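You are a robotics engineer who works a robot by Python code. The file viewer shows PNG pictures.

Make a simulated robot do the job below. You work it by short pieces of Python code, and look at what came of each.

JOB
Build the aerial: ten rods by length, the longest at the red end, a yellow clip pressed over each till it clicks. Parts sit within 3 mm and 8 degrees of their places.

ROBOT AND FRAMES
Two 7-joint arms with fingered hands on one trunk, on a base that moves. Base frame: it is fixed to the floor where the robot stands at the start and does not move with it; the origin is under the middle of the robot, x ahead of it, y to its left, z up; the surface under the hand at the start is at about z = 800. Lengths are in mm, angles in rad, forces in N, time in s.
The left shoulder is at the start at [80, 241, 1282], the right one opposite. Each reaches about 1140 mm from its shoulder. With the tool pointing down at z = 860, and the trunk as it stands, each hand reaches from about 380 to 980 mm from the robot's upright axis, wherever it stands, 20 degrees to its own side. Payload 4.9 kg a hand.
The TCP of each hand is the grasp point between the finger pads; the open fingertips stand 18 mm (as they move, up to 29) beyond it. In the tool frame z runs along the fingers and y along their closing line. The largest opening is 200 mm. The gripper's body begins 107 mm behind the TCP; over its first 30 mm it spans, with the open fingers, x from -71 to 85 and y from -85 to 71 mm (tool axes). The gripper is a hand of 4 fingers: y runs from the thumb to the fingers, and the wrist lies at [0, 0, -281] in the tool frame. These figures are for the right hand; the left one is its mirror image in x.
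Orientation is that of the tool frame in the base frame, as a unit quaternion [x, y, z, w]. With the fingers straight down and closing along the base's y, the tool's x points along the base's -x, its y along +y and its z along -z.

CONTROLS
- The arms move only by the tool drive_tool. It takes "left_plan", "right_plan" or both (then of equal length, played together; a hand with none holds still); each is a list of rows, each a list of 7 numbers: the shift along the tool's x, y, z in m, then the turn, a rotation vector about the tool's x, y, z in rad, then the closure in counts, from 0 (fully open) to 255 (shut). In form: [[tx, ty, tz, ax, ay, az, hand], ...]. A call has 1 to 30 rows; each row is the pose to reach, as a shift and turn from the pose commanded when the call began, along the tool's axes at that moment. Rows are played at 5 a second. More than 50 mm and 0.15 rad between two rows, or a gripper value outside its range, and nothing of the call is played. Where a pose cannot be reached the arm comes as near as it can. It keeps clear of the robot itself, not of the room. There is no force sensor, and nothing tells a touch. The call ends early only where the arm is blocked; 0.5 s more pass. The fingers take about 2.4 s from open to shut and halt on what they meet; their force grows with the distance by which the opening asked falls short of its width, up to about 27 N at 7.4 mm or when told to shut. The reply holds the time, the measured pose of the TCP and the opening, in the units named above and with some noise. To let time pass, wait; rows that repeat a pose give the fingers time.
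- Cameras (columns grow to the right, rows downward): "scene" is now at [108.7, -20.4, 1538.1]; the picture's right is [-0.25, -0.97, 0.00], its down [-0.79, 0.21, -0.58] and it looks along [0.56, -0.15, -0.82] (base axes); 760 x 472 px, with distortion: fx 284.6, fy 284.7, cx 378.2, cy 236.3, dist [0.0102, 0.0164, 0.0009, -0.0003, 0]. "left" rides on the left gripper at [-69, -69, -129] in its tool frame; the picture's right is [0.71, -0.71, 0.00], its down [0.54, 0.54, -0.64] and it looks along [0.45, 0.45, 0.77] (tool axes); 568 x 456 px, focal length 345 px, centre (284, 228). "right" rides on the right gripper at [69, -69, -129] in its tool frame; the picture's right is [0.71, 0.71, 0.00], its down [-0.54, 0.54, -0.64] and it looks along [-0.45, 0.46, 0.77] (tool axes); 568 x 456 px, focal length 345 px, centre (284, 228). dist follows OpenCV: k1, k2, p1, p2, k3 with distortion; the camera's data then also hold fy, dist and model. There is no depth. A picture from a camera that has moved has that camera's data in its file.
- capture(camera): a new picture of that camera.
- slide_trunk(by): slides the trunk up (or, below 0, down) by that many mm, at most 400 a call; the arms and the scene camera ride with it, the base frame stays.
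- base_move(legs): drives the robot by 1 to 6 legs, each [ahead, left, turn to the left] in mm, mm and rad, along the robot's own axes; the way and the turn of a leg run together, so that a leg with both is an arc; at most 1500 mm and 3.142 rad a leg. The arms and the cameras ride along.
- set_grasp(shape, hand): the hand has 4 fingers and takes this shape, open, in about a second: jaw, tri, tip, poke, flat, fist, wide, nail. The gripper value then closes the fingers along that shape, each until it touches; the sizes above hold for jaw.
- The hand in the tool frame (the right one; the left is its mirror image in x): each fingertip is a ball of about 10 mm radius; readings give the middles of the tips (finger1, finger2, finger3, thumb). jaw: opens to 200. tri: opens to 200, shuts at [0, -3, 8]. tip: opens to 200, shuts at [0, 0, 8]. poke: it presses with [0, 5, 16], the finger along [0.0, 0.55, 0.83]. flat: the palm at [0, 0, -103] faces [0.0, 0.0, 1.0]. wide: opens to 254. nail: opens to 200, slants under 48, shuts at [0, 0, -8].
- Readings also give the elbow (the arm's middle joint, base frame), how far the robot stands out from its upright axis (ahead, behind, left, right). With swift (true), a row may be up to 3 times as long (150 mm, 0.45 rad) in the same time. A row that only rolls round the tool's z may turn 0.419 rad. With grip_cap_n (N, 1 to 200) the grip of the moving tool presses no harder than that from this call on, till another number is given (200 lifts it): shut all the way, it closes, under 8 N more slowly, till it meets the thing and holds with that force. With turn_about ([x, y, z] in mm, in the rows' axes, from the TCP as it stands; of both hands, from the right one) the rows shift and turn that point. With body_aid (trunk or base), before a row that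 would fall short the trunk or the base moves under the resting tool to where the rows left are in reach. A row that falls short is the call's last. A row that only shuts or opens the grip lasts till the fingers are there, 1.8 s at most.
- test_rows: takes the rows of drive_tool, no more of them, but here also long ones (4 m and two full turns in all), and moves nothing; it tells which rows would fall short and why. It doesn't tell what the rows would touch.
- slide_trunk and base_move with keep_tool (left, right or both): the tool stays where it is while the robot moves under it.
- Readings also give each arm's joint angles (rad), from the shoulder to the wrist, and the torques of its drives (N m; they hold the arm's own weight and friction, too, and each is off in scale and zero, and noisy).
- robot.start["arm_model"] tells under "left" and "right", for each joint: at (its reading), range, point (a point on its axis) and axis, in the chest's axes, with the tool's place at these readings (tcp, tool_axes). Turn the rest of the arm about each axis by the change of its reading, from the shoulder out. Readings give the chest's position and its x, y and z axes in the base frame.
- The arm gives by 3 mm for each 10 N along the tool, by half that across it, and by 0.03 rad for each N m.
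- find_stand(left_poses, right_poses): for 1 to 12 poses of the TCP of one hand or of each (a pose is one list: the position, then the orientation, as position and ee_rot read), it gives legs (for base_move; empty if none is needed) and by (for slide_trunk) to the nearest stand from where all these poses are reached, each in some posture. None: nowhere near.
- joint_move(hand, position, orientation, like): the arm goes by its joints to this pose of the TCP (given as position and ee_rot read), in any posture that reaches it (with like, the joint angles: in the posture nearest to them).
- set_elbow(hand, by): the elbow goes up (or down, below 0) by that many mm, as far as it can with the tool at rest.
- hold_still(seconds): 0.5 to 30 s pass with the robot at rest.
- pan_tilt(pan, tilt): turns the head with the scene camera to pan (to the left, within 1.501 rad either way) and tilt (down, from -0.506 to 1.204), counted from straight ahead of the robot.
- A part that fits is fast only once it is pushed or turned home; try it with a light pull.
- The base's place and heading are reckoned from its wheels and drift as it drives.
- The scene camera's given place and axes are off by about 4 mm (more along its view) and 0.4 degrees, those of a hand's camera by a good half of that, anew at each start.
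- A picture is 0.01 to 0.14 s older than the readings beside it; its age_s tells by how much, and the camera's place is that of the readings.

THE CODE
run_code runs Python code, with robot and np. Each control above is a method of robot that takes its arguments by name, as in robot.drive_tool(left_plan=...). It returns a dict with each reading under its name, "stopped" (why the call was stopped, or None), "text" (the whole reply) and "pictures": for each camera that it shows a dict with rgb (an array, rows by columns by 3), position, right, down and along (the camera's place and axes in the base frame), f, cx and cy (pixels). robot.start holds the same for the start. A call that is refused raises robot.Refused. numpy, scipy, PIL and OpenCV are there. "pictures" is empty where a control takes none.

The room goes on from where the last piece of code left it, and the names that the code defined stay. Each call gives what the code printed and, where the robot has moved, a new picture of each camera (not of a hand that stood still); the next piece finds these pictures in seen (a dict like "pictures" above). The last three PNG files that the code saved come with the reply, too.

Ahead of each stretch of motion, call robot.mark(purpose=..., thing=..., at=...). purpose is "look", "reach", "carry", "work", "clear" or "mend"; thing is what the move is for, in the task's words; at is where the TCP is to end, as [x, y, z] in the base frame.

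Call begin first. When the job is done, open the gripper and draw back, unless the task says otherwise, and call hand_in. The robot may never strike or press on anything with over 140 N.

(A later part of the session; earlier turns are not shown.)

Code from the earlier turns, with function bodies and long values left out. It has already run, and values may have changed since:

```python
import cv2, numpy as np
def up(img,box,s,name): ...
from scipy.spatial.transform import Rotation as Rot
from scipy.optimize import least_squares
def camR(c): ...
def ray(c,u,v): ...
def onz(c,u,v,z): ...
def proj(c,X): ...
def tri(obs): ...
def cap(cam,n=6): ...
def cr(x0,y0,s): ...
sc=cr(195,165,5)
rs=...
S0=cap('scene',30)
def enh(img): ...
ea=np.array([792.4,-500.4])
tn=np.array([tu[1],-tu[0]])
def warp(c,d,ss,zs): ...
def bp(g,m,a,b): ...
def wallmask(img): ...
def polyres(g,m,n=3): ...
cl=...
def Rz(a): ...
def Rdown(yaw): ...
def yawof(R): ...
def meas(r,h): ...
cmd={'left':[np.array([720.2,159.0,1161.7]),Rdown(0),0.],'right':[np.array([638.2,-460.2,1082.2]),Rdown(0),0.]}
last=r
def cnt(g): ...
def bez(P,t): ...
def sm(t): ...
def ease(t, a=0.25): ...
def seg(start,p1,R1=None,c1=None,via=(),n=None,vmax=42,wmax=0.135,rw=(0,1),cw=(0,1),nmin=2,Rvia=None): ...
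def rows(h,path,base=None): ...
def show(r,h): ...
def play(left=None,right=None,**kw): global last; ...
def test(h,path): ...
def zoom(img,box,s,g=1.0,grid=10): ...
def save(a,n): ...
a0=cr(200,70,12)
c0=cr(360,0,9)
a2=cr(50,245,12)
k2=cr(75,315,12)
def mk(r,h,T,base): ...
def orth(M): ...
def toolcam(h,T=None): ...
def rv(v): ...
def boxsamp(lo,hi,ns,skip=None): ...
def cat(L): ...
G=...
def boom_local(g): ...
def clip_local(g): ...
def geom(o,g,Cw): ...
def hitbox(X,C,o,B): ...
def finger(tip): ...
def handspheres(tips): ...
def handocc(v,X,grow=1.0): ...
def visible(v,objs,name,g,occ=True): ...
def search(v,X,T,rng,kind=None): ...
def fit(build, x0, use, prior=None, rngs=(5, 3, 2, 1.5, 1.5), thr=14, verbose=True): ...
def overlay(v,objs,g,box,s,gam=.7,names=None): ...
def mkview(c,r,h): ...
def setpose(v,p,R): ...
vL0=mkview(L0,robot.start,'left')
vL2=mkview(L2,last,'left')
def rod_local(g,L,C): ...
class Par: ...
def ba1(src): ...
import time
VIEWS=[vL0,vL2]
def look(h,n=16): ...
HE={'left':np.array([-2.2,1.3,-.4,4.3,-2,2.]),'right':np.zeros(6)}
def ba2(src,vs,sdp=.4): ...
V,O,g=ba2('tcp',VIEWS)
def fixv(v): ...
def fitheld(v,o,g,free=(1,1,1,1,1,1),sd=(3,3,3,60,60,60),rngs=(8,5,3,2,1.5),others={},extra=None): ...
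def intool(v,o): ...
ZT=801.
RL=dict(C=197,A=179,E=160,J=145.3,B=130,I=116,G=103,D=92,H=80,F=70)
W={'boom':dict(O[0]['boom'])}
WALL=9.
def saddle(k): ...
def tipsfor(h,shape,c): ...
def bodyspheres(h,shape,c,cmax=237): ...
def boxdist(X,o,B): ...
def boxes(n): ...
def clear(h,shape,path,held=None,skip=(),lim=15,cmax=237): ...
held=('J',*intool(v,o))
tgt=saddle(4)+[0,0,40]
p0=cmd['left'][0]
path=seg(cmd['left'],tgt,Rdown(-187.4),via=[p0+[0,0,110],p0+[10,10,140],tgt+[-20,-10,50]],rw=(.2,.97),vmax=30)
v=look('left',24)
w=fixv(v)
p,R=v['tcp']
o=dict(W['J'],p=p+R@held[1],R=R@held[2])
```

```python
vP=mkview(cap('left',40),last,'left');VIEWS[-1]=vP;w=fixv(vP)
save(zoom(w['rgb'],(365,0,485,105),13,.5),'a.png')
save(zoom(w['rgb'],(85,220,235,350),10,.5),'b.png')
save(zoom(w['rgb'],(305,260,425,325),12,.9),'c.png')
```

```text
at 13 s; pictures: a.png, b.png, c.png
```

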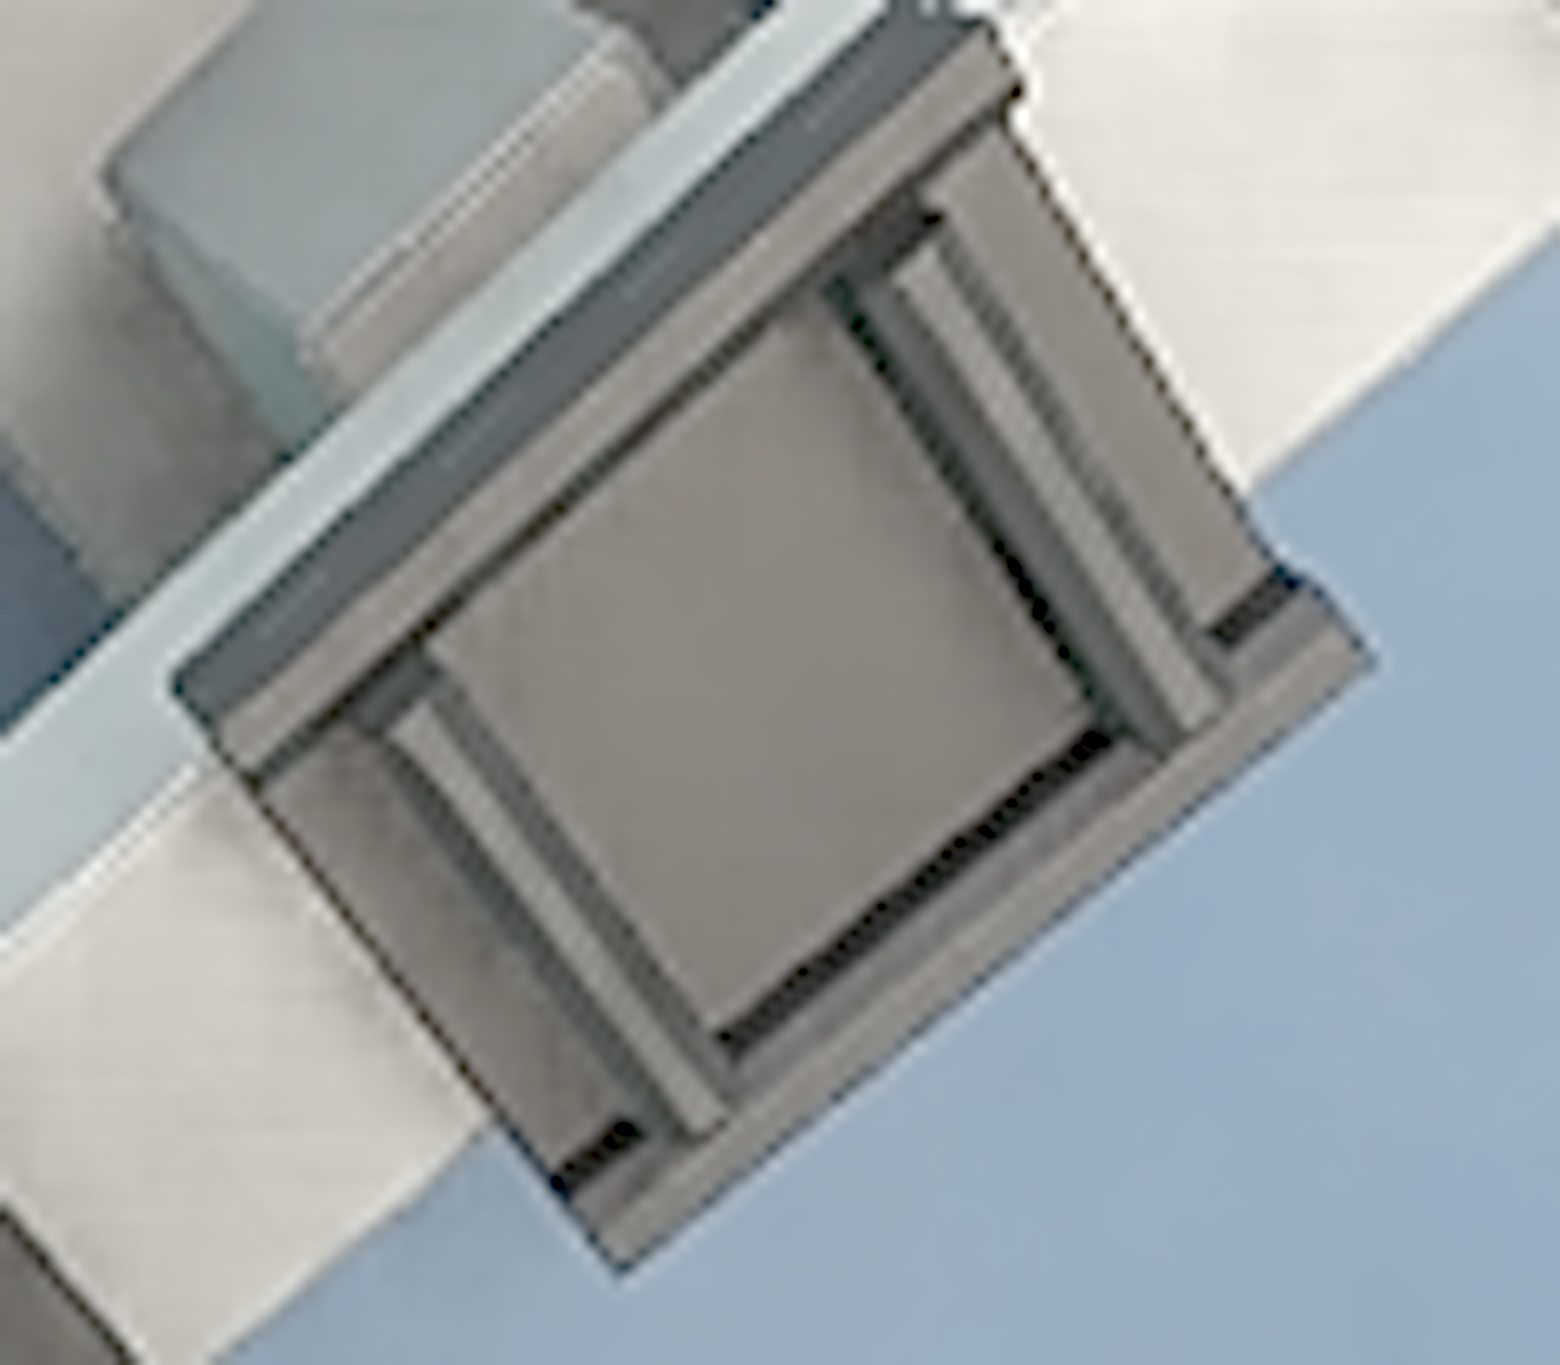

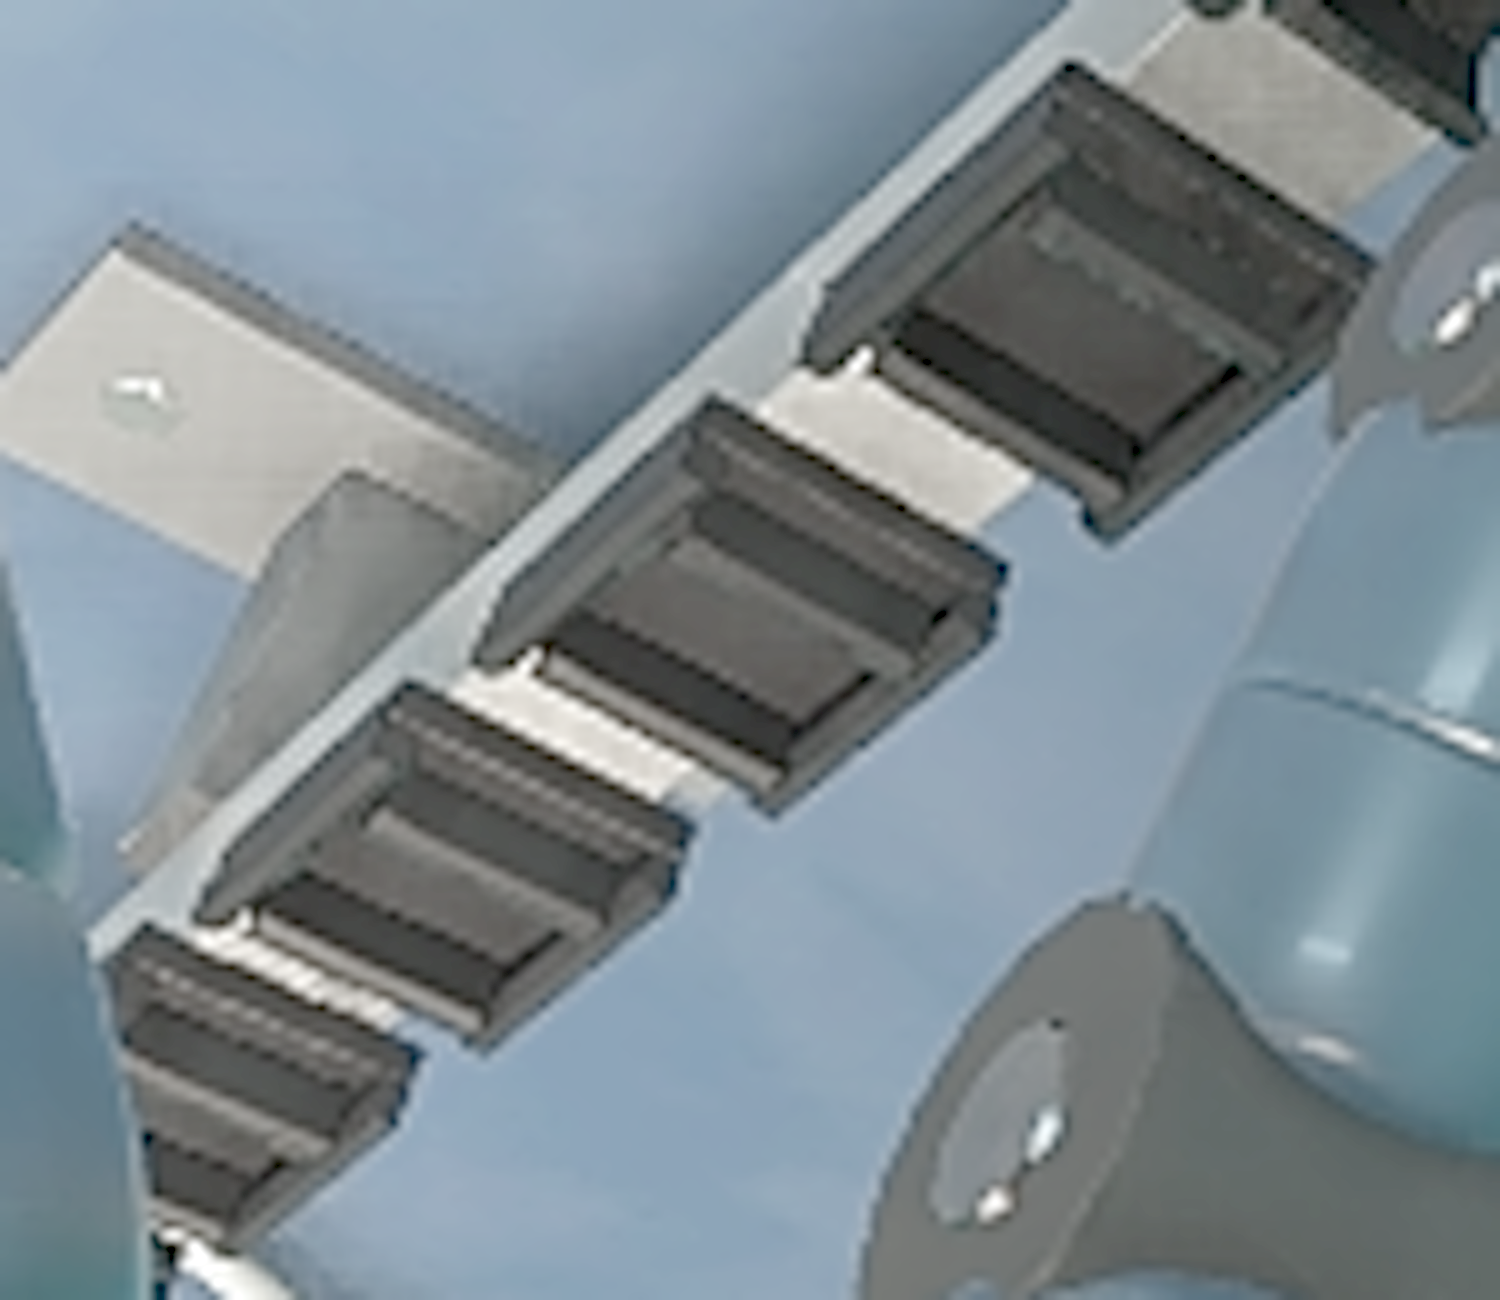

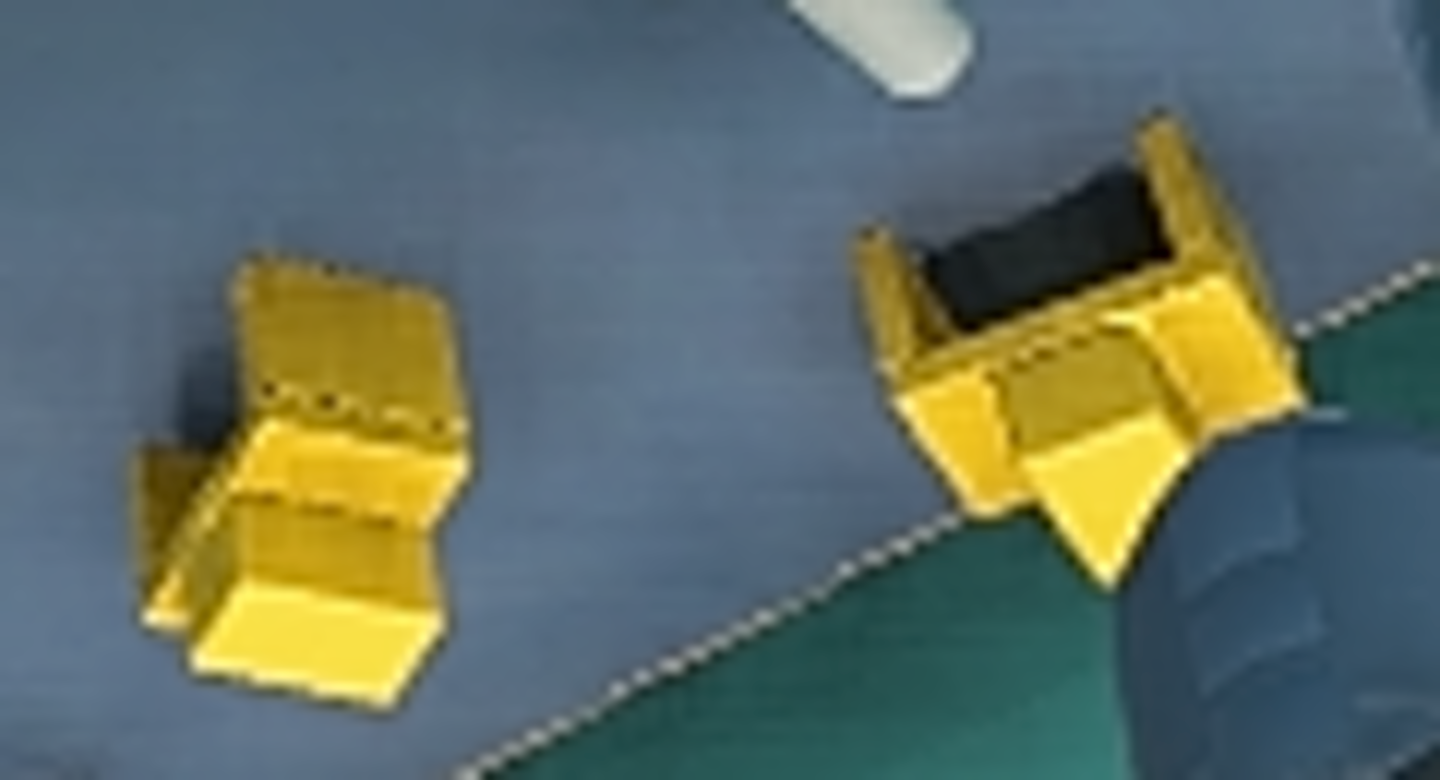

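```python
a5=cr(365,0,13);b5=cr(85,220,10)
w2=fixv(vL2);w0=fixv(vL0);w5=fixv(vP)
def pts(x):
    bx,by,bz,yaw,pit,sx,sy,tb,hr,ri,rin,hi,ry,rw,hc,cx,py=x[:17]
    L=[(w5,2,a5(168,685),(-sx,-sy,-tb)),(w5,2,a5(212,735),(-sx,-sy,hr)),(w5,2,a5(250,778),(-ri,-sy,hr)),(w5,2,a5(992,25),(-sx,sy,hr)),(w5,2,a5(1025,80),(-ri,sy,hr)),
    (w5,2,a5(620,1282),(sx,-sy,hr)),(w5,2,a5(1382,662),(sx,sy,hr)),(w5,2,a5(595,1240),(ri,-sy,hr)),(w5,2,a5(1345,622),(ri,sy,hr)),
    (w5,2,a5(570,1198),(rin,-sy,hi)),(w5,2,a5(550,1178),(rin,-sy,0)),(w5,2,a5(1300,595),(rin,sy,hi)),(w5,2,a5(1278,565),(rin,sy,0)),
    (w5,2,a5(388,735),(-cx,-ry-rw,hc)),(w5,2,a5(420,708),(-cx,-ry+rw,hc)),(w5,2,a5(698,1140),(cx,-ry-rw,hc)),(w5,2,a5(728,1112),(cx,-ry+rw,hc)),
    (w5,2,a5(892,283),(-cx,ry-rw,hc)),(w5,2,a5(928,250),(-cx,ry+rw,hc)),(w5,2,a5(1185,738),(cx,ry-rw,hc)),(w5,2,a5(1222,705),(cx,ry+rw,hc)),(w5,2,a5(1098,722),(rin,py,0)),
    (w2,7,a2(1000,500),(-sx,-sy,-tb)),(w2,7,a2(1440,725),(-sx,sy,-tb)),(w2,7,a2(980,548),(-sx,-sy,0)),(w2,7,a2(1425,768),(-sx,sy,0)),(w2,7,a2(955,603),(-sx,-sy,hr)),(w2,7,a2(1408,828),(-sx,sy,hr)),(w2,7,a2(735,805),(sx,-sy,hr)),(w2,7,a2(1180,1020),(sx,sy,hr)),
    (w5,7,b5(712,393),(-sx,sy,-tb)),(w5,7,b5(1012,565),(sx,sy,-tb)),(w5,7,b5(775,822),(sx,-sy,hr)),(w5,7,b5(472,660),(-sx,-sy,hr)),(w5,8,b5(408,680),(-sx,sy,-tb)),(w5,8,b5(485,1060),(sx,-sy,hr)),(w5,8,b5(192,915),(-sx,-sy,hr)),
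    (w0,7,c0(497,320),(-sx,sy,hr)),(w0,7,c0(722,152),(-sx,-sy,hr)),(w0,7,c0(405,145),(sx,sy,hr)),(w0,1,a0(505,1115),(-sx,sy,hr)),(w0,1,a0(695,965),(-sx,-sy,hr))]
    out=[]
    for v_,k,u,X in L:
        Xw=np.array([bx,by,bz])+Rz(yaw)@(np.array(X)-[0,(k-1)*pit,0])
        if v_ is w2:Xw=Xw+x[17:20]
        if v_ is w0:Xw=Xw+x[20:23]
        out.append(proj(v_,Xw)[0]-u)
    return np.r_[np.ravel(out),x[17:]*.3,(hi-2)*.3,(hc-5)*.1]
s=least_squares(pts,[678,282,865,-7.4,42.2,12,14,3,4,10.5,9.5,2,9.5,.5,5,8,7.6,0,0,0,0,0,0])
print(dict(zip('bx,by,bz,yaw,pit,sx,sy,tb,hr,ri,rin,hi,ry,rw,hc,cx,py'.split(','),np.round(s.x,2).tolist())),s.x[17:]);print(np.round(s.fun,1))
```

```text
{'bx': 676.26, 'by': 282.81, 'bz': 865.44, 'yaw': -7.5, 'pit': 42.18, 'sx': 12.41, 'sy': 14.0, 'tb': 3.09, 'hr': 4.02, 'ri': 10.6, 'rin': 9.6, 'hi': 2.21, 'ry': 9.06, 'rw': 0.62, 'hc': 5.82, 'cx': 9.19, 'py': 7.5} [ 1.99 -1.58 -1.    0.48 -0.89 -1.13]
[ 0.2  0.1  0.3  0.5 -0.2  0.4 -0.1  0.4 -0.4 -0.  -0.  -0.4 -1.1  0.3 -0.2  0.  -0.2  0.1 -0.6  0.4 -0.3  0.3  0.4 -0.7  0.1  0.4  0.6 -0.4  0.7 -0.6 -0.3
 -0.  -0.1  0.1  0.5 -0.5  0.5 -0.5 -0.1 -0.2 -0.2  0.1 -0.  -0.   0.1 -0.1  0.3  0.2  0.1 -0.4  0.4  0.4  0.1  0.   0.3  0.3 -0.7  0.1 -0.5 -0.5  0.2 -0.
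  0.5  0.1  0.2 -0.2 -0.   0.4 -0.1 -0.1  0.1 -0.3 -0.2  0.8 -0.1  0.4 -0.2  0.8  0.3 -1.2  0.1 -0.5 -0.2  0.7  0.6 -0.5 -0.3  0.1 -0.3 -0.3  0.1  0.1]
at 13 s; pictures: none, as the robot has not moved
```

```python
G.update(sx=12.4,sy=14.,tb=3.,hr=4.,wr=1.8,cy0=7.5,cy1=10.6,cx=9.2,hc=5.8,bw=8.,bh=16.,redy=23.,reds=12.5,redz=-11.,pitch=42.18)
def boom_local(g):
    key=tuple(g[k] for k in ('sx','sy','tb','hr','wr','cy0','cy1','cx','hc','bw','bh','redy','reds','redz','pitch'))
    if key in boom_local.c:return boom_local.c[key]
    B=[];S=[];one=[]
    one.append(boxsamp([-g['sx'],-g['sy'],-g['tb']],[g['sx'],g['sy'],0],(7,9,0),lambda a,sb,s2:(a==1 and s2==1)))
    one.append(boxsamp([-g['sx'],-g['sy'],0],[-g['sx']+g['wr'],g['sy'],g['hr']],(0,9,0),lambda a,sb,s2:(a==1 and not(sb==0 and s2==1))))
    one.append(boxsamp([g['sx']-g['wr'],-g['sy'],0],[g['sx'],g['sy'],g['hr']],(0,9,0),lambda a,sb,s2:(a==1 and not(sb==1 and s2==1))))
    one=cat(one)
    b1=np.array([[[-g['sx'],-g['sy'],-g['tb']],[g['sx'],g['sy'],0]],[[-g['sx'],-g['sy'],0],[-g['sx']+g['wr'],g['sy'],g['hr']]],[[g['sx']-g['wr'],-g['sy'],0],[g['sx'],g['sy'],g['hr']]],
        [[-g['cx'],8.2,0],[g['cx'],10.2,g['hc']+.5]],[[-g['cx'],-10.2,0],[g['cx'],-8.2,g['hc']+.5]]])
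    for k in range(10):
        o=np.array([0,-k*g['pitch'],0]);S.append([one[0]+o,*one[1:]]);B+=list(b1+o)
    bm=np.array([[-g['bw'],-9*g['pitch']-22,-g['tb']-g['bh']],[g['bw'],g['redy'],-g['tb']]]);B.append(bm);S.append(boxsamp(*bm,(0,110,0)))
    s=g['reds'];rd=np.array([[-s,g['redy'],g['redz']-s],[s,g['redy']+2*s,g['redz']+s]]);B.append(rd);S.append(boxsamp(*rd,(6,6,6)))
    if len(boom_local.c)>50:boom_local.c.clear()
    boom_local.c[key]=(cat(S),np.array(B));return boom_local.c[key]
boom_local.c={}
c5=cr(305,260,12)
def ptc(x):
    kx,ky,kh,nx,ny,nh=x[:6];out=[]
    Ld=[(w5,c5(262,415),(1,1,kh)),(w5,c5(470,455),(2,1,kh))]
    obs={'d':[(w5,c5(262,415),(-kx,ky,kh)),(w5,c5(470,455),(kx,ky,kh)),(w5,c5(140,622),(-kx,-ky,kh)),(w5,c5(243,578),(-nx,ny,nh)),(w5,c5(448,615),(nx,ny,nh)),(w5,c5(395,712),(nx,-ny,nh)),(w5,c5(185,668),(-nx,-ny,nh)),(w5,c5(235,258),(-kx,ky,0)),(w5,c5(445,290),(kx,ky,0)),
      (w2,k2(142,335),(-kx,-ky,kh)),(w2,k2(497,383),(-kx,ky,kh)),(w2,k2(495,497),(kx,ky,kh)),(w2,k2(157,445),(kx,-ky,kh)),(w2,k2(195,455),(-nx,-ny,nh)),(w2,k2(352,472),(-nx,ny,nh)),(w2,k2(350,590),(nx,ny,nh)),(w2,k2(232,155),(-kx,-ky,0)),(w2,k2(572,207),(-kx,ky,0))],
     'c':[(w5,c5(893,397),(-kx,-ky,kh)),(w5,c5(1228,272),(-kx,ky,kh)),(w5,c5(1308,403),(kx,ky,kh)),(w5,c5(975,520),(kx,-ky,kh)),(w5,c5(1020,458),(-nx,-ny,nh)),(w5,c5(1158,407),(-nx,ny,nh)),(w5,c5(1108,590),(nx,-ny,nh)),(w5,c5(853,233),(-kx,-ky,0)),(w5,c5(1172,108),(-kx,ky,0)),
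      (w2,k2(548,722),(kx,-ky,kh)),(w2,k2(690,668),(-kx,-ky,kh)),(w2,k2(905,795),(-kx,ky,kh)),(w2,k2(583,857),(nx,-ny,nh)),(w2,k2(703,808),(-nx,-ny,nh)),(w2,k2(812,860),(-nx,ny,nh)),(w2,k2(685,917),(nx,ny,nh)),(w2,k2(737,505),(-kx,-ky,0))]}
    for i,n in enumerate('dc'):
        q=x[6+3*i:9+3*i]
        for v_,u,X in obs[n]:out.append(proj(v_,np.array([q[0],q[1],ZT])+Rz(q[2])@X+(x[12:15] if v_ is w2 else 0))[0]-u)
    return np.r_[np.ravel(out),x[12:]*.3]
s=least_squares(ptc,[8,15,16,7,6,28,804,40,20,839,92,-15,0,0,0]);print(s.x,np.abs(s.fun).max())
G.update(dict(zip(['kx','ky','kh','nx','ny','nh'],s.x[:6])));G.update(lt=2.8,kt=3.)
W['d'].update(p=np.array([*s.x[6:8],ZT]),R=Rz(s.x[8]));W['c'].update(p=np.array([*s.x[9:11],ZT]),R=Rz(s.x[11]))
W['boom'].update(p=np.array([677,282.3,865]),R=Rz(-7.45))
save(overlay(w5,{k:W[k] for k in 'ABCabcd'},G,(90,120,568,420),3),'a.png')
```

```text
[  9.14  13.98  17.08   9.02   5.99  26.94 804.69  42.33  21.14 842.58  94.28 -19.56   0.86  -1.98  -2.36] 0.841061125114436
at 13 s; pictures: a.png
```

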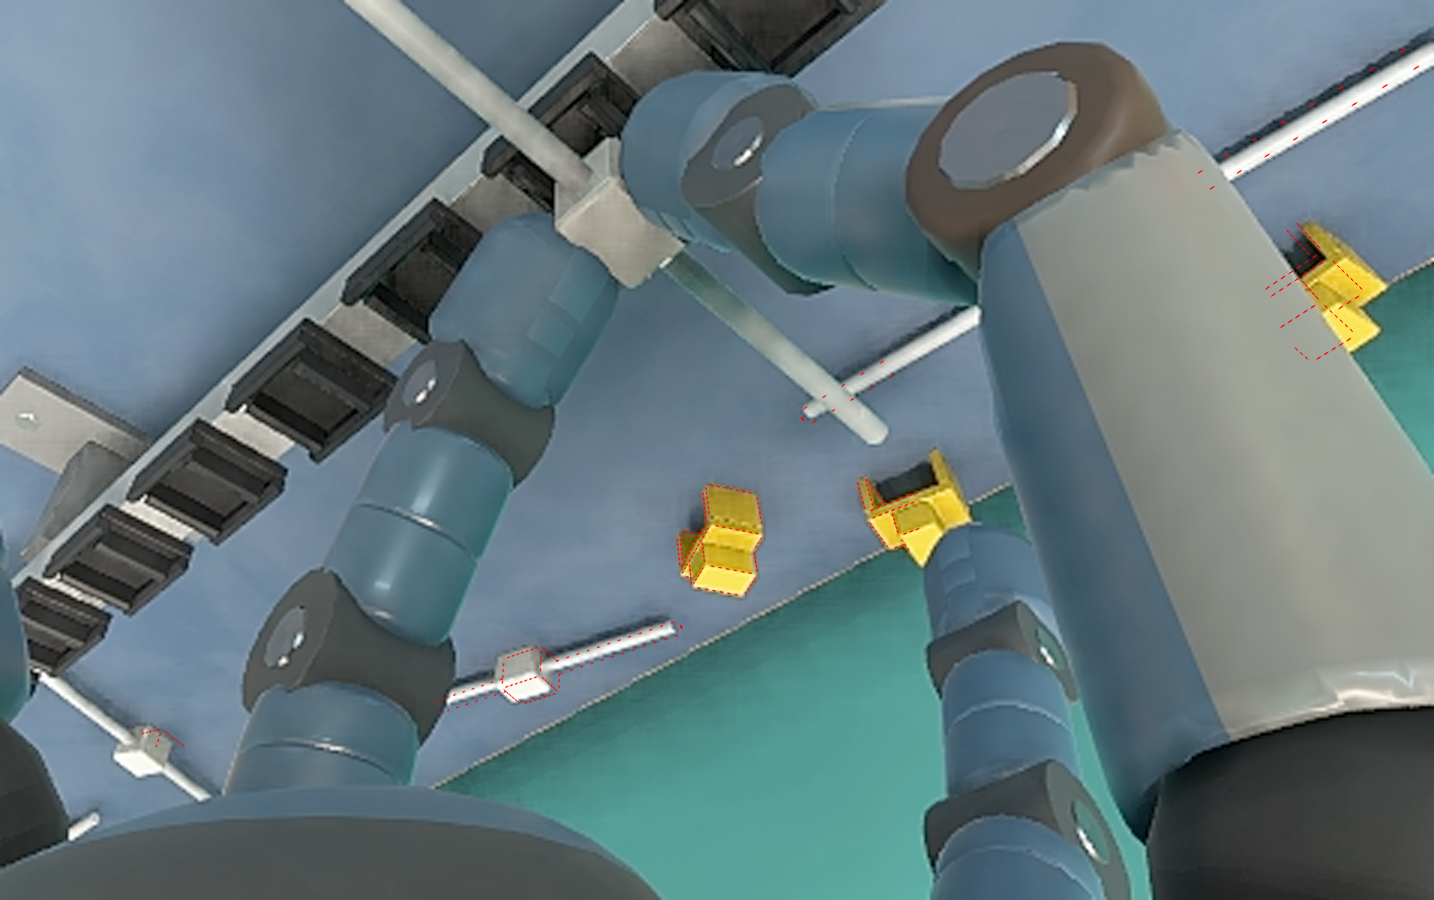

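```python
def yaw(o): return np.degrees(np.arctan2(o['R'][1,0],o['R'][0,0]))
def BA(items,dims=(),freeL=(),he_hands=('left',),rngs=(6,4,3,2,1.5),sdp=.5,sdr=1.5,fixz=False,extra_occ=()):
    # items: list of (view, {name:object}) ; the same object dict in several views is one unknown
    P=Par();objs={}
    for v_,d in items:
        for n,o in d.items():objs.setdefault(id(o),(n,o))
    for d in dims:P.add(d,G[d],1.)
    P.add('zt',ZT,.3 if fixz else 3)
    for h in he_hands:P.add('he'+h,HE[h],[2,2,2,4,4,4],0)
    for k,(n,o) in objs.items():
        P.add(n+str(k%997),[*o['p'][:2],yaw(o)]+([o['p'][2]] if n=='boom' else [])+([o['L']] if n in freeL else []),10)
    for i in range(len(items)):P.add('v%d'%i,np.zeros(6),[sdp]*3+[sdr]*3)
    def build(x):
        g=dict(G);g.update({d:P.get(x,d) for d in dims});N={}
        for k,(n,o) in objs.items():
            q=P.get(x,n+str(k%997));N[k]=dict(o,p=np.array([q[0],q[1],q[3] if n=='boom' else P.get(x,'zt')]),R=Rz(q[2]))
            if n in freeL:N[k]['L']=q[3]
        V=[];O=[]
        for i,(v_,d) in enumerate(items):
            e=P.get(x,'v%d'%i);Rt=v_['tcp'][1];he=P.get(x,'he'+v_['hand']) if v_['hand'] in he_hands else HE[v_['hand']]
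            V.append(setpose(v_,v_['position']+Rt@he[:3]+e[:3],rv(e[3:]/1e3)@rv(Rt@he[3:]/1e3)@camR(v_)));O.append({n:N[id(o)] for n,o in d.items()})
        return V,O,g
    x=fit(build,P.x,[(i,n) for i,(v_,d) in enumerate(items) for n in d],P.prior,rngs=rngs);P.report(x)
    return build(x),{n:P.get(x,n) for n in P.i}
J0=dict(kind='rod',p=np.array([509.2,50,ZT]),R=Rz(82.4),L=145.3);G.update(hh=13.8,rz=6.9)
b=W['boom']
t0=time.time()
(V,O,g),X=BA([(VIEWS[0],dict(boom=b,J=J0,A=W['A'])),(VIEWS[1],dict(boom=b,J=J0,c=W['c'],d=W['d'])),(VIEWS[2],dict(J=J0)),(vP,dict(boom=b,c=W['c'],d=W['d'],A=W['A'],B=W['B']))],
   dims=['pitch','sx','sy','tb','hr','bw','bh','redy','reds','redz','hh','rz','kx','ky','kh','nh','nx','ny'],freeL='JA')
print(time.time()-t0)
save(overlay(V[3],O[3],g,(80,0,540,400),3),'a.png')
```

```text
fit: [(0, 'boom', 467, 0.13), (0, 'J', 104, 0.21), (0, 'A', 40, 0.17), (1, 'boom', 395, 0.13), (1, 'J', 77, 0.13), (1, 'c', 20, 0.12), (1, 'd', 18, 0.13), (2, 'J', 95, 0.15), (3, 'boom', 337, 0.09), (3, 'c', 52, 0.13), (3, 'd', 113, 0.15), (3, 'A', 25, 0.08), (3, 'B', 88, 0.33)]
   pitch [42.08] +- [0.08]
   sx [12.41] +- [0.04]
   sy [14.25] +- [0.05]
   tb [0.3] +- [0.12]
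   hr [7.35] +- [0.14]
   bw [8.81] +- [0.06]
   bh [18.06] +- [0.14]
   redy [23.5] +- [0.36]
   reds [12.8] +- [0.12]
   redz [-7.99] +- [0.38]
   hh [12.41] +- [0.22]
   rz [6.62] +- [0.19]
   kx [9.02] +- [0.11]
   ky [13.93] +- [0.16]
   kh [17.2] +- [0.26]
   nh [26.81] +- [0.26]
   nx [8.71] +- [0.15]
   ny [6.07] +- [0.19]
   zt [801.42] +- [1.7]
   heleft [-0.66 -0.07  0.14 -2.97 -1.26  0.19] +- [0.61 0.53 1.65 1.11 1.1  2.82]
   boom459 [676.13 282.69  -7.24 863.8 ] +- [0.6  0.5  0.17 1.67]
   J475 [508.68  51.33  82.5  144.97] +- [0.47 0.54 0.17 0.41]
   A741 [804.33 187.89 -99.97 177.62] +- [0.52 0.68 0.21 0.57]
   c463 [843.32  94.43 -19.71] +- [0.63 0.74 1.02]
   d60 [806.23  41.92  21.52] +- [0.58 0.64 0.61]
   B986 [ 805.79  -71.15 -112.5 ] +- [0.77 0.75 0.42]
   v0 [ 0.06  0.14 -0.04 -1.1  -0.94  0.2 ] +- [0.47 0.46 0.44 1.23 1.18 0.92]
   v1 [-0.07 -0.22  0.75  0.82 -0.3   0.18] +- [0.36 0.37 0.35 1.11 1.15 0.92]
   v2 [-0.11  0.13 -0.03  0.7   0.14  0.09] +- [0.37 0.37 0.38 1.32 1.42 1.22]
   v3 [ 0.12 -0.05 -0.69 -1.44  0.96 -0.51] +- [0.45 0.46 0.31 1.1  1.1  0.95]
16.03275966644287
at 13 s; pictures: a.png
```

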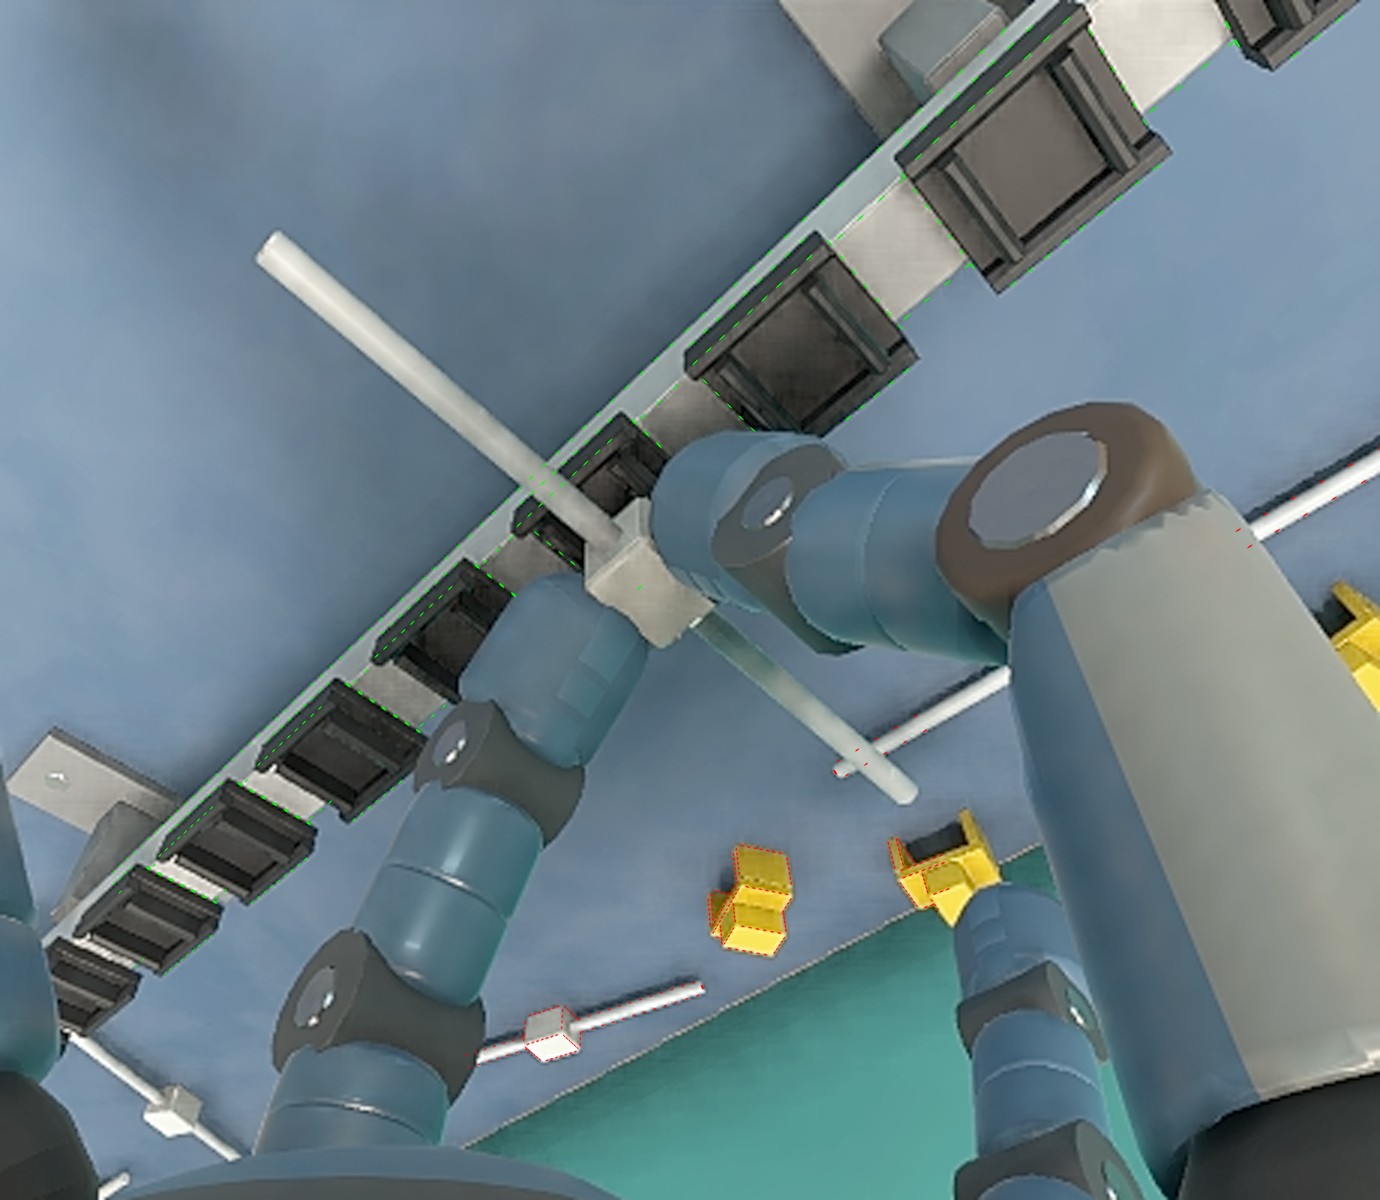

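```python
_vis=visible
def visible(v,objs,name,g,occ=True):
    ok,X,T,sil=_vis(v,objs,name,g,occ)
    if objs[name]['kind']=='boom':ok&=sil
    return ok,X,T,sil
def rod_local(g,L,C):
    hb=np.array([[-g['hx'],-g['hy'],g['rz']-g['hv']],[g['hx'],g['hy'],g['rz']+g['hv']]]);S=[boxsamp(*hb,(7,6,4))]
    xs=np.r_[-np.linspace(13,L/2-2,12),np.linspace(13,L/2-2,12)]
    v=C-[0,0,g['rz']];v[0]=0;d=np.linalg.norm(v);v/=d;w=np.cross([1.,0,0],v);ex=np.array([1.,0,0])
    for s in (1,-1):
        X=np.outer(xs,ex)+[0,0,g['rz']]+s*g['rr']*w;n=len(xs);S.append([X,np.tile(ex,(n,1)),np.tile(v,(n,1)),-.001*np.tile(v,(n,1))])
        sg=-1 if s*(C[0]-s*L/2)>0 else 1
        X=np.tile(np.array([s*L/2,0,g['rz']])+sg*g['rr']*v*.9,(4,1));S.append([X,np.tile(w,(4,1)),np.tile(v,(4,1)),-.001*np.tile(v,(4,1))])
    q=g['rr']*.68
    return cat(S),np.array([hb,[[-L/2+.5,-q,g['rz']-q],[L/2-.5,q,g['rz']+q]]])
def finger(tip):
    tip=np.array(tip,float);r=np.hypot(*tip[:2]);e=tip[:2]/r;K=np.array([56.,-110]);T=np.array([r,tip[2]])
    l1,l2,l3=65.5,39.,27.
    a=np.radians(np.interp(r,[10,27,110,146],[38,35,0,-25]));Dj=T+l3*np.array([np.sin(a),-np.cos(a)])
    d=np.linalg.norm(Dj-K);u=(Dj-K)/d;x=min((l1*l1-l2*l2+d*d)/(2*d),l1);M=K+u*x+np.sqrt(l1*l1-x*x)*np.array([u[1],-u[0]])
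    return np.array([[e[0]*q[0],e[1]*q[0],q[1]] for q in (K,M,Dj,T)])
print(finger([0,27.5,7.5]))
G.update(hv=6.3,rz=7.,bw=9.,bh=18.,sy=14.2,redy=23.5,reds=12.8,redz=-11.,pitch=42.08,kx=9.,ky=14.,kh=17.,nh=27.,nx=8.8,ny=6.)
HE['left']=X['heleft'].copy();b.update(p=np.array([676.1,282.7,866.6]),R=Rz(-7.24))
for n in 'ABcd':W[n].update(O[3][n])
J0.update(O[2]['J'])
(V,O,g),X=BA([(VIEWS[0],dict(boom=b,J=J0,A=W['A'])),(VIEWS[1],dict(boom=b,J=J0,c=W['c'],d=W['d'])),(VIEWS[2],dict(J=J0)),(vP,dict(boom=b,c=W['c'],d=W['d'],A=W['A'],B=W['B']))],
   dims=['pitch','sx','sy','tb','hr','bw','bh','redy','reds','redz','hv','hx','hy','rr'],freeL='JAB',rngs=(3,2,1.5,1.5))
w=V[3];p,R=vP['tcp'];o=dict(O[2]['J'],p=p+R@held[1],R=R@held[2])
o=fitheld(w,o,g,rngs=(4,3,2,1.5));bo=O[3]['boom']
print('in tool',intool(vP,o)[0],'sd',fit.sd);print('rel saddle',bo['R'].T@(o['p']-bo['p'])+[0,3*g['pitch'],0],Rot.from_matrix(bo['R'].T@o['R']).as_euler('ZYX',degrees=True))
save(overlay(w,dict(J=o,boom=bo),g,(190,90,400,280),6,.6),'a.png')
```

```text
[[   0.     56.   -110.  ]
 [   0.     66.91  -45.41]
 [   0.     42.91  -14.67]
 [   0.     27.5     7.5 ]]
  fit: [(0, 'boom', 325, 0.15), (0, 'J', 98, 0.2), (0, 'A', 40, 0.14), (1, 'boom', 272, 0.1), (1, 'J', 78, 0.09), (1, 'c', 25, 0.18), (1, 'd', 85, 0.23), (2, 'J', 95, 0.2), (3, 'boom', 256, 0.07), (3, 'c', 62, 0.17), (3, 'd', 112, 0.14), (3, 'A', 25, 0.08), (3, 'B', 87, 0.2)]
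   pitch [42.06] +- [0.08]
   sx [12.37] +- [0.05]
   sy [14.01] +- [0.07]
   tb [2.77] +- [0.32]
   hr [5.07] +- [0.33]
   bw [8.7] +- [0.07]
   bh [18.16] +- [0.15]
   redy [23.14] +- [0.43]
   reds [12.47] +- [0.11]
   redz [-11.64] +- [0.4]
   hv [5.76] +- [0.12]
   hx [8.73] +- [0.08]
   hy [7.07] +- [0.07]
   rr [2.38] +- [0.03]
   zt [801.4] +- [1.7]
   heleft [-1.27  0.45  0.16 -2.03 -0.41 -2.61] +- [0.59 0.54 1.65 1.06 1.04 2.83]
   boom459 [675.51 282.6   -7.09 866.  ] +- [0.6  0.52 0.17 1.69]
   J475 [508.57  50.87  82.62 144.51] +- [0.46 0.53 0.18 0.48]
   A741 [804.04 188.27 -99.8  177.42] +- [0.52 0.68 0.2  0.56]
   c463 [843.43  95.03 -19.69] +- [0.57 0.72 0.84]
   d60 [806.27  42.51  21.54] +- [0.55 0.63 0.49]
   B986 [ 805.56  -69.42 -112.65  129.  ] +- [0.76 0.76 0.39 0.83]
   v0 [ 0.24  0.03  0.13 -0.33 -0.09  0.16] +- [0.47 0.46 0.44 1.26 1.16 0.93]
   v1 [-0.15 -0.01  0.5   0.09 -0.72 -0.09] +- [0.36 0.37 0.35 1.09 1.16 0.9 ]
   v2 [-0.06  0.2  -0.11  0.55  0.22  0.18] +- [0.37 0.36 0.38 1.32 1.42 1.23]
   v3 [-0.03 -0.23 -0.53 -0.12  0.67  0.12] +- [0.45 0.46 0.32 1.08 1.08 0.94]
  fit: [(0, 'o', 73, 0.17)]
in tool [-0.01 -5.43 18.58] sd [ 0.1   0.35  0.3  46.26  4.47  1.86]
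rel saddle [ 1.87  5.43 16.91] [-0.09 -0.21 -5.99]
at 13 s; pictures: a.png
```

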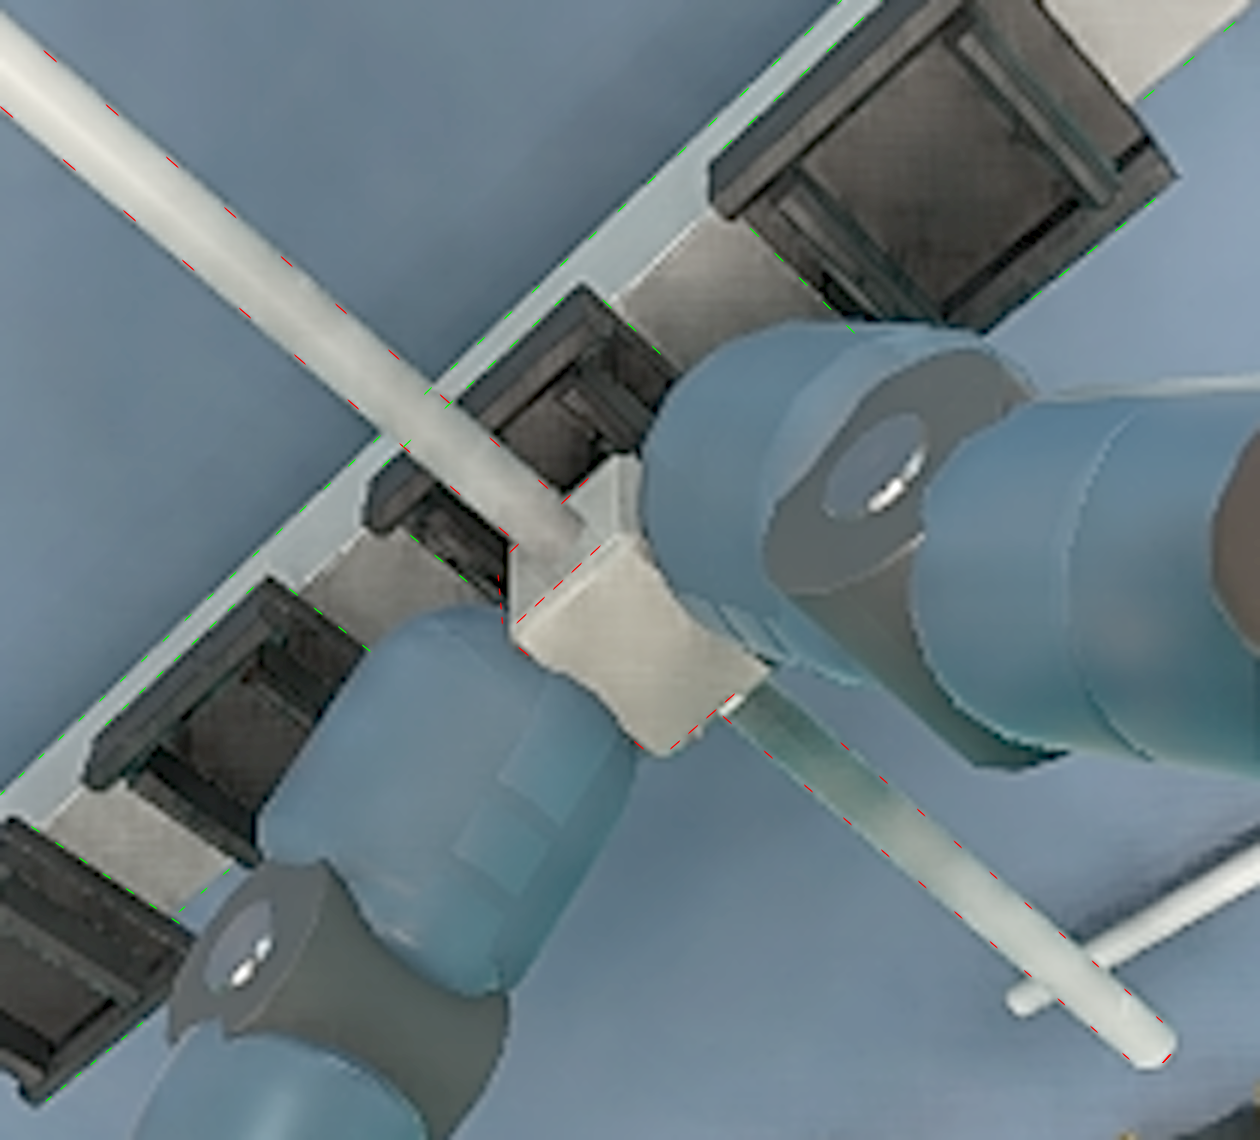

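```python
G.update({k:g[k] for k in ['pitch','sx','sy','tb','hr','bw','bh','redy','reds','redz','hv','hx','hy','rr']});G['hv']=6.
HE['left']=X['heleft'].copy();ZT=X['zt'];W['boom']=dict(O[3]['boom'])
for n in 'ABcd':W[n]=dict(O[3][n])
Rb=W['boom']['R'];p0=cmd['left'][0];tgt=p0+Rb@[-1.87,-5.8,-13.]
robot.mark(purpose='carry',thing='rod (145 mm)',at=list(map(float,tgt)))
hp,hR=intool(vP,o)
r=play(left=seg(cmd['left'],tgt,via=[p0+Rb@[-1.87,-5.8,-3]],n=5))
def fitboom(v,others={},rngs=(4,2.5,1.5,1.5),sd=(1.5,1.5,1.,2,2,2.5)):
    # returns the view with its pose corrected so that the boom model fits
    w=fixv(v);O_=dict(others,boom=W['boom']);c=v['tcp'][0]
    def bld(x):
        Rr=rv(x[3:]/1e3);return [setpose(w,c+Rr@(w['position']-c)+x[:3],Rr@camR(w))],[O_],G
    x=fit(bld,np.zeros(6),[(0,'boom')],lambda x:x/np.array(sd),rngs=rngs);print('  hand pose correction',x,'sd',fit.sd)
    w=bld(x)[0][0];w['tcp']=(c+x[:3],rv(x[3:]/1e3)@v['tcp'][1]);return w
def relsad(o,k):
    Rb=W['boom']['R'];c=o['p']+o['R']@[0,0,7.]-[0,0,7.] if o['kind']=='rod' else o['p']
    e=Rot.from_matrix(Rb.T@o['R']).as_euler('ZYX',degrees=True);e[0]=(e[0]+90)%180-90
    return Rb.T@(c-saddle(k)),e
v=look('left');p,R=v['tcp'];o=dict(o,p=p+R@hp,R=R@hR)
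w=fitboom(v,{'o':o});o=fitheld(w,o,G,rngs=(4,3,2,1.5),sd=(2,2,2,30,60,60));print(relsad(o,4),intool(w,o)[0])
save(overlay(w,dict(J=o,boom=W['boom']),G,(210,110,380,260),7,.5),'a.png')
```

```text
left t 14.4 stop None pos [659.1 152.8 889.7] res [-0.16  1.95  1.25] rot res(mrad) [0.13 2.   3.07] gap 12.1 cnt 255.0
  tips [[-115.6, 0.3, 6.4], [0.3, 8.8, 6.6], [115.8, 0.2, 5.9], [-0.8, -19.9, 6.6]] q [0.721, 1.489, -1.74, 1.833, 1.443, -1.424, -0.569] tau [2.44, 30.43, 17.06, -0.13, 0.23, 0.22, 0.32] chest [5.1, -1.4, 1279.2]
view 6 given cam in tool [-1.05 -1.27 -0.37] base [-0.88  1.39  0.37] rot [-1.47 -3.75 -0.28]
  fit: [(0, 'boom', 225, 0.08)]
  hand pose correction [-0.04 -1.27 -0.64 -0.65 -3.16 -0.85] sd [0.07 0.07 0.11 0.9  1.59 0.46]
  fit: [(0, 'o', 71, 0.14)]
(array([0.11, 0.2 , 5.63]), array([-0.22,  0.31, -6.27])) [ 0.17 -5.37 17.38]
at 14 s; pictures: scene, left, a.png
```

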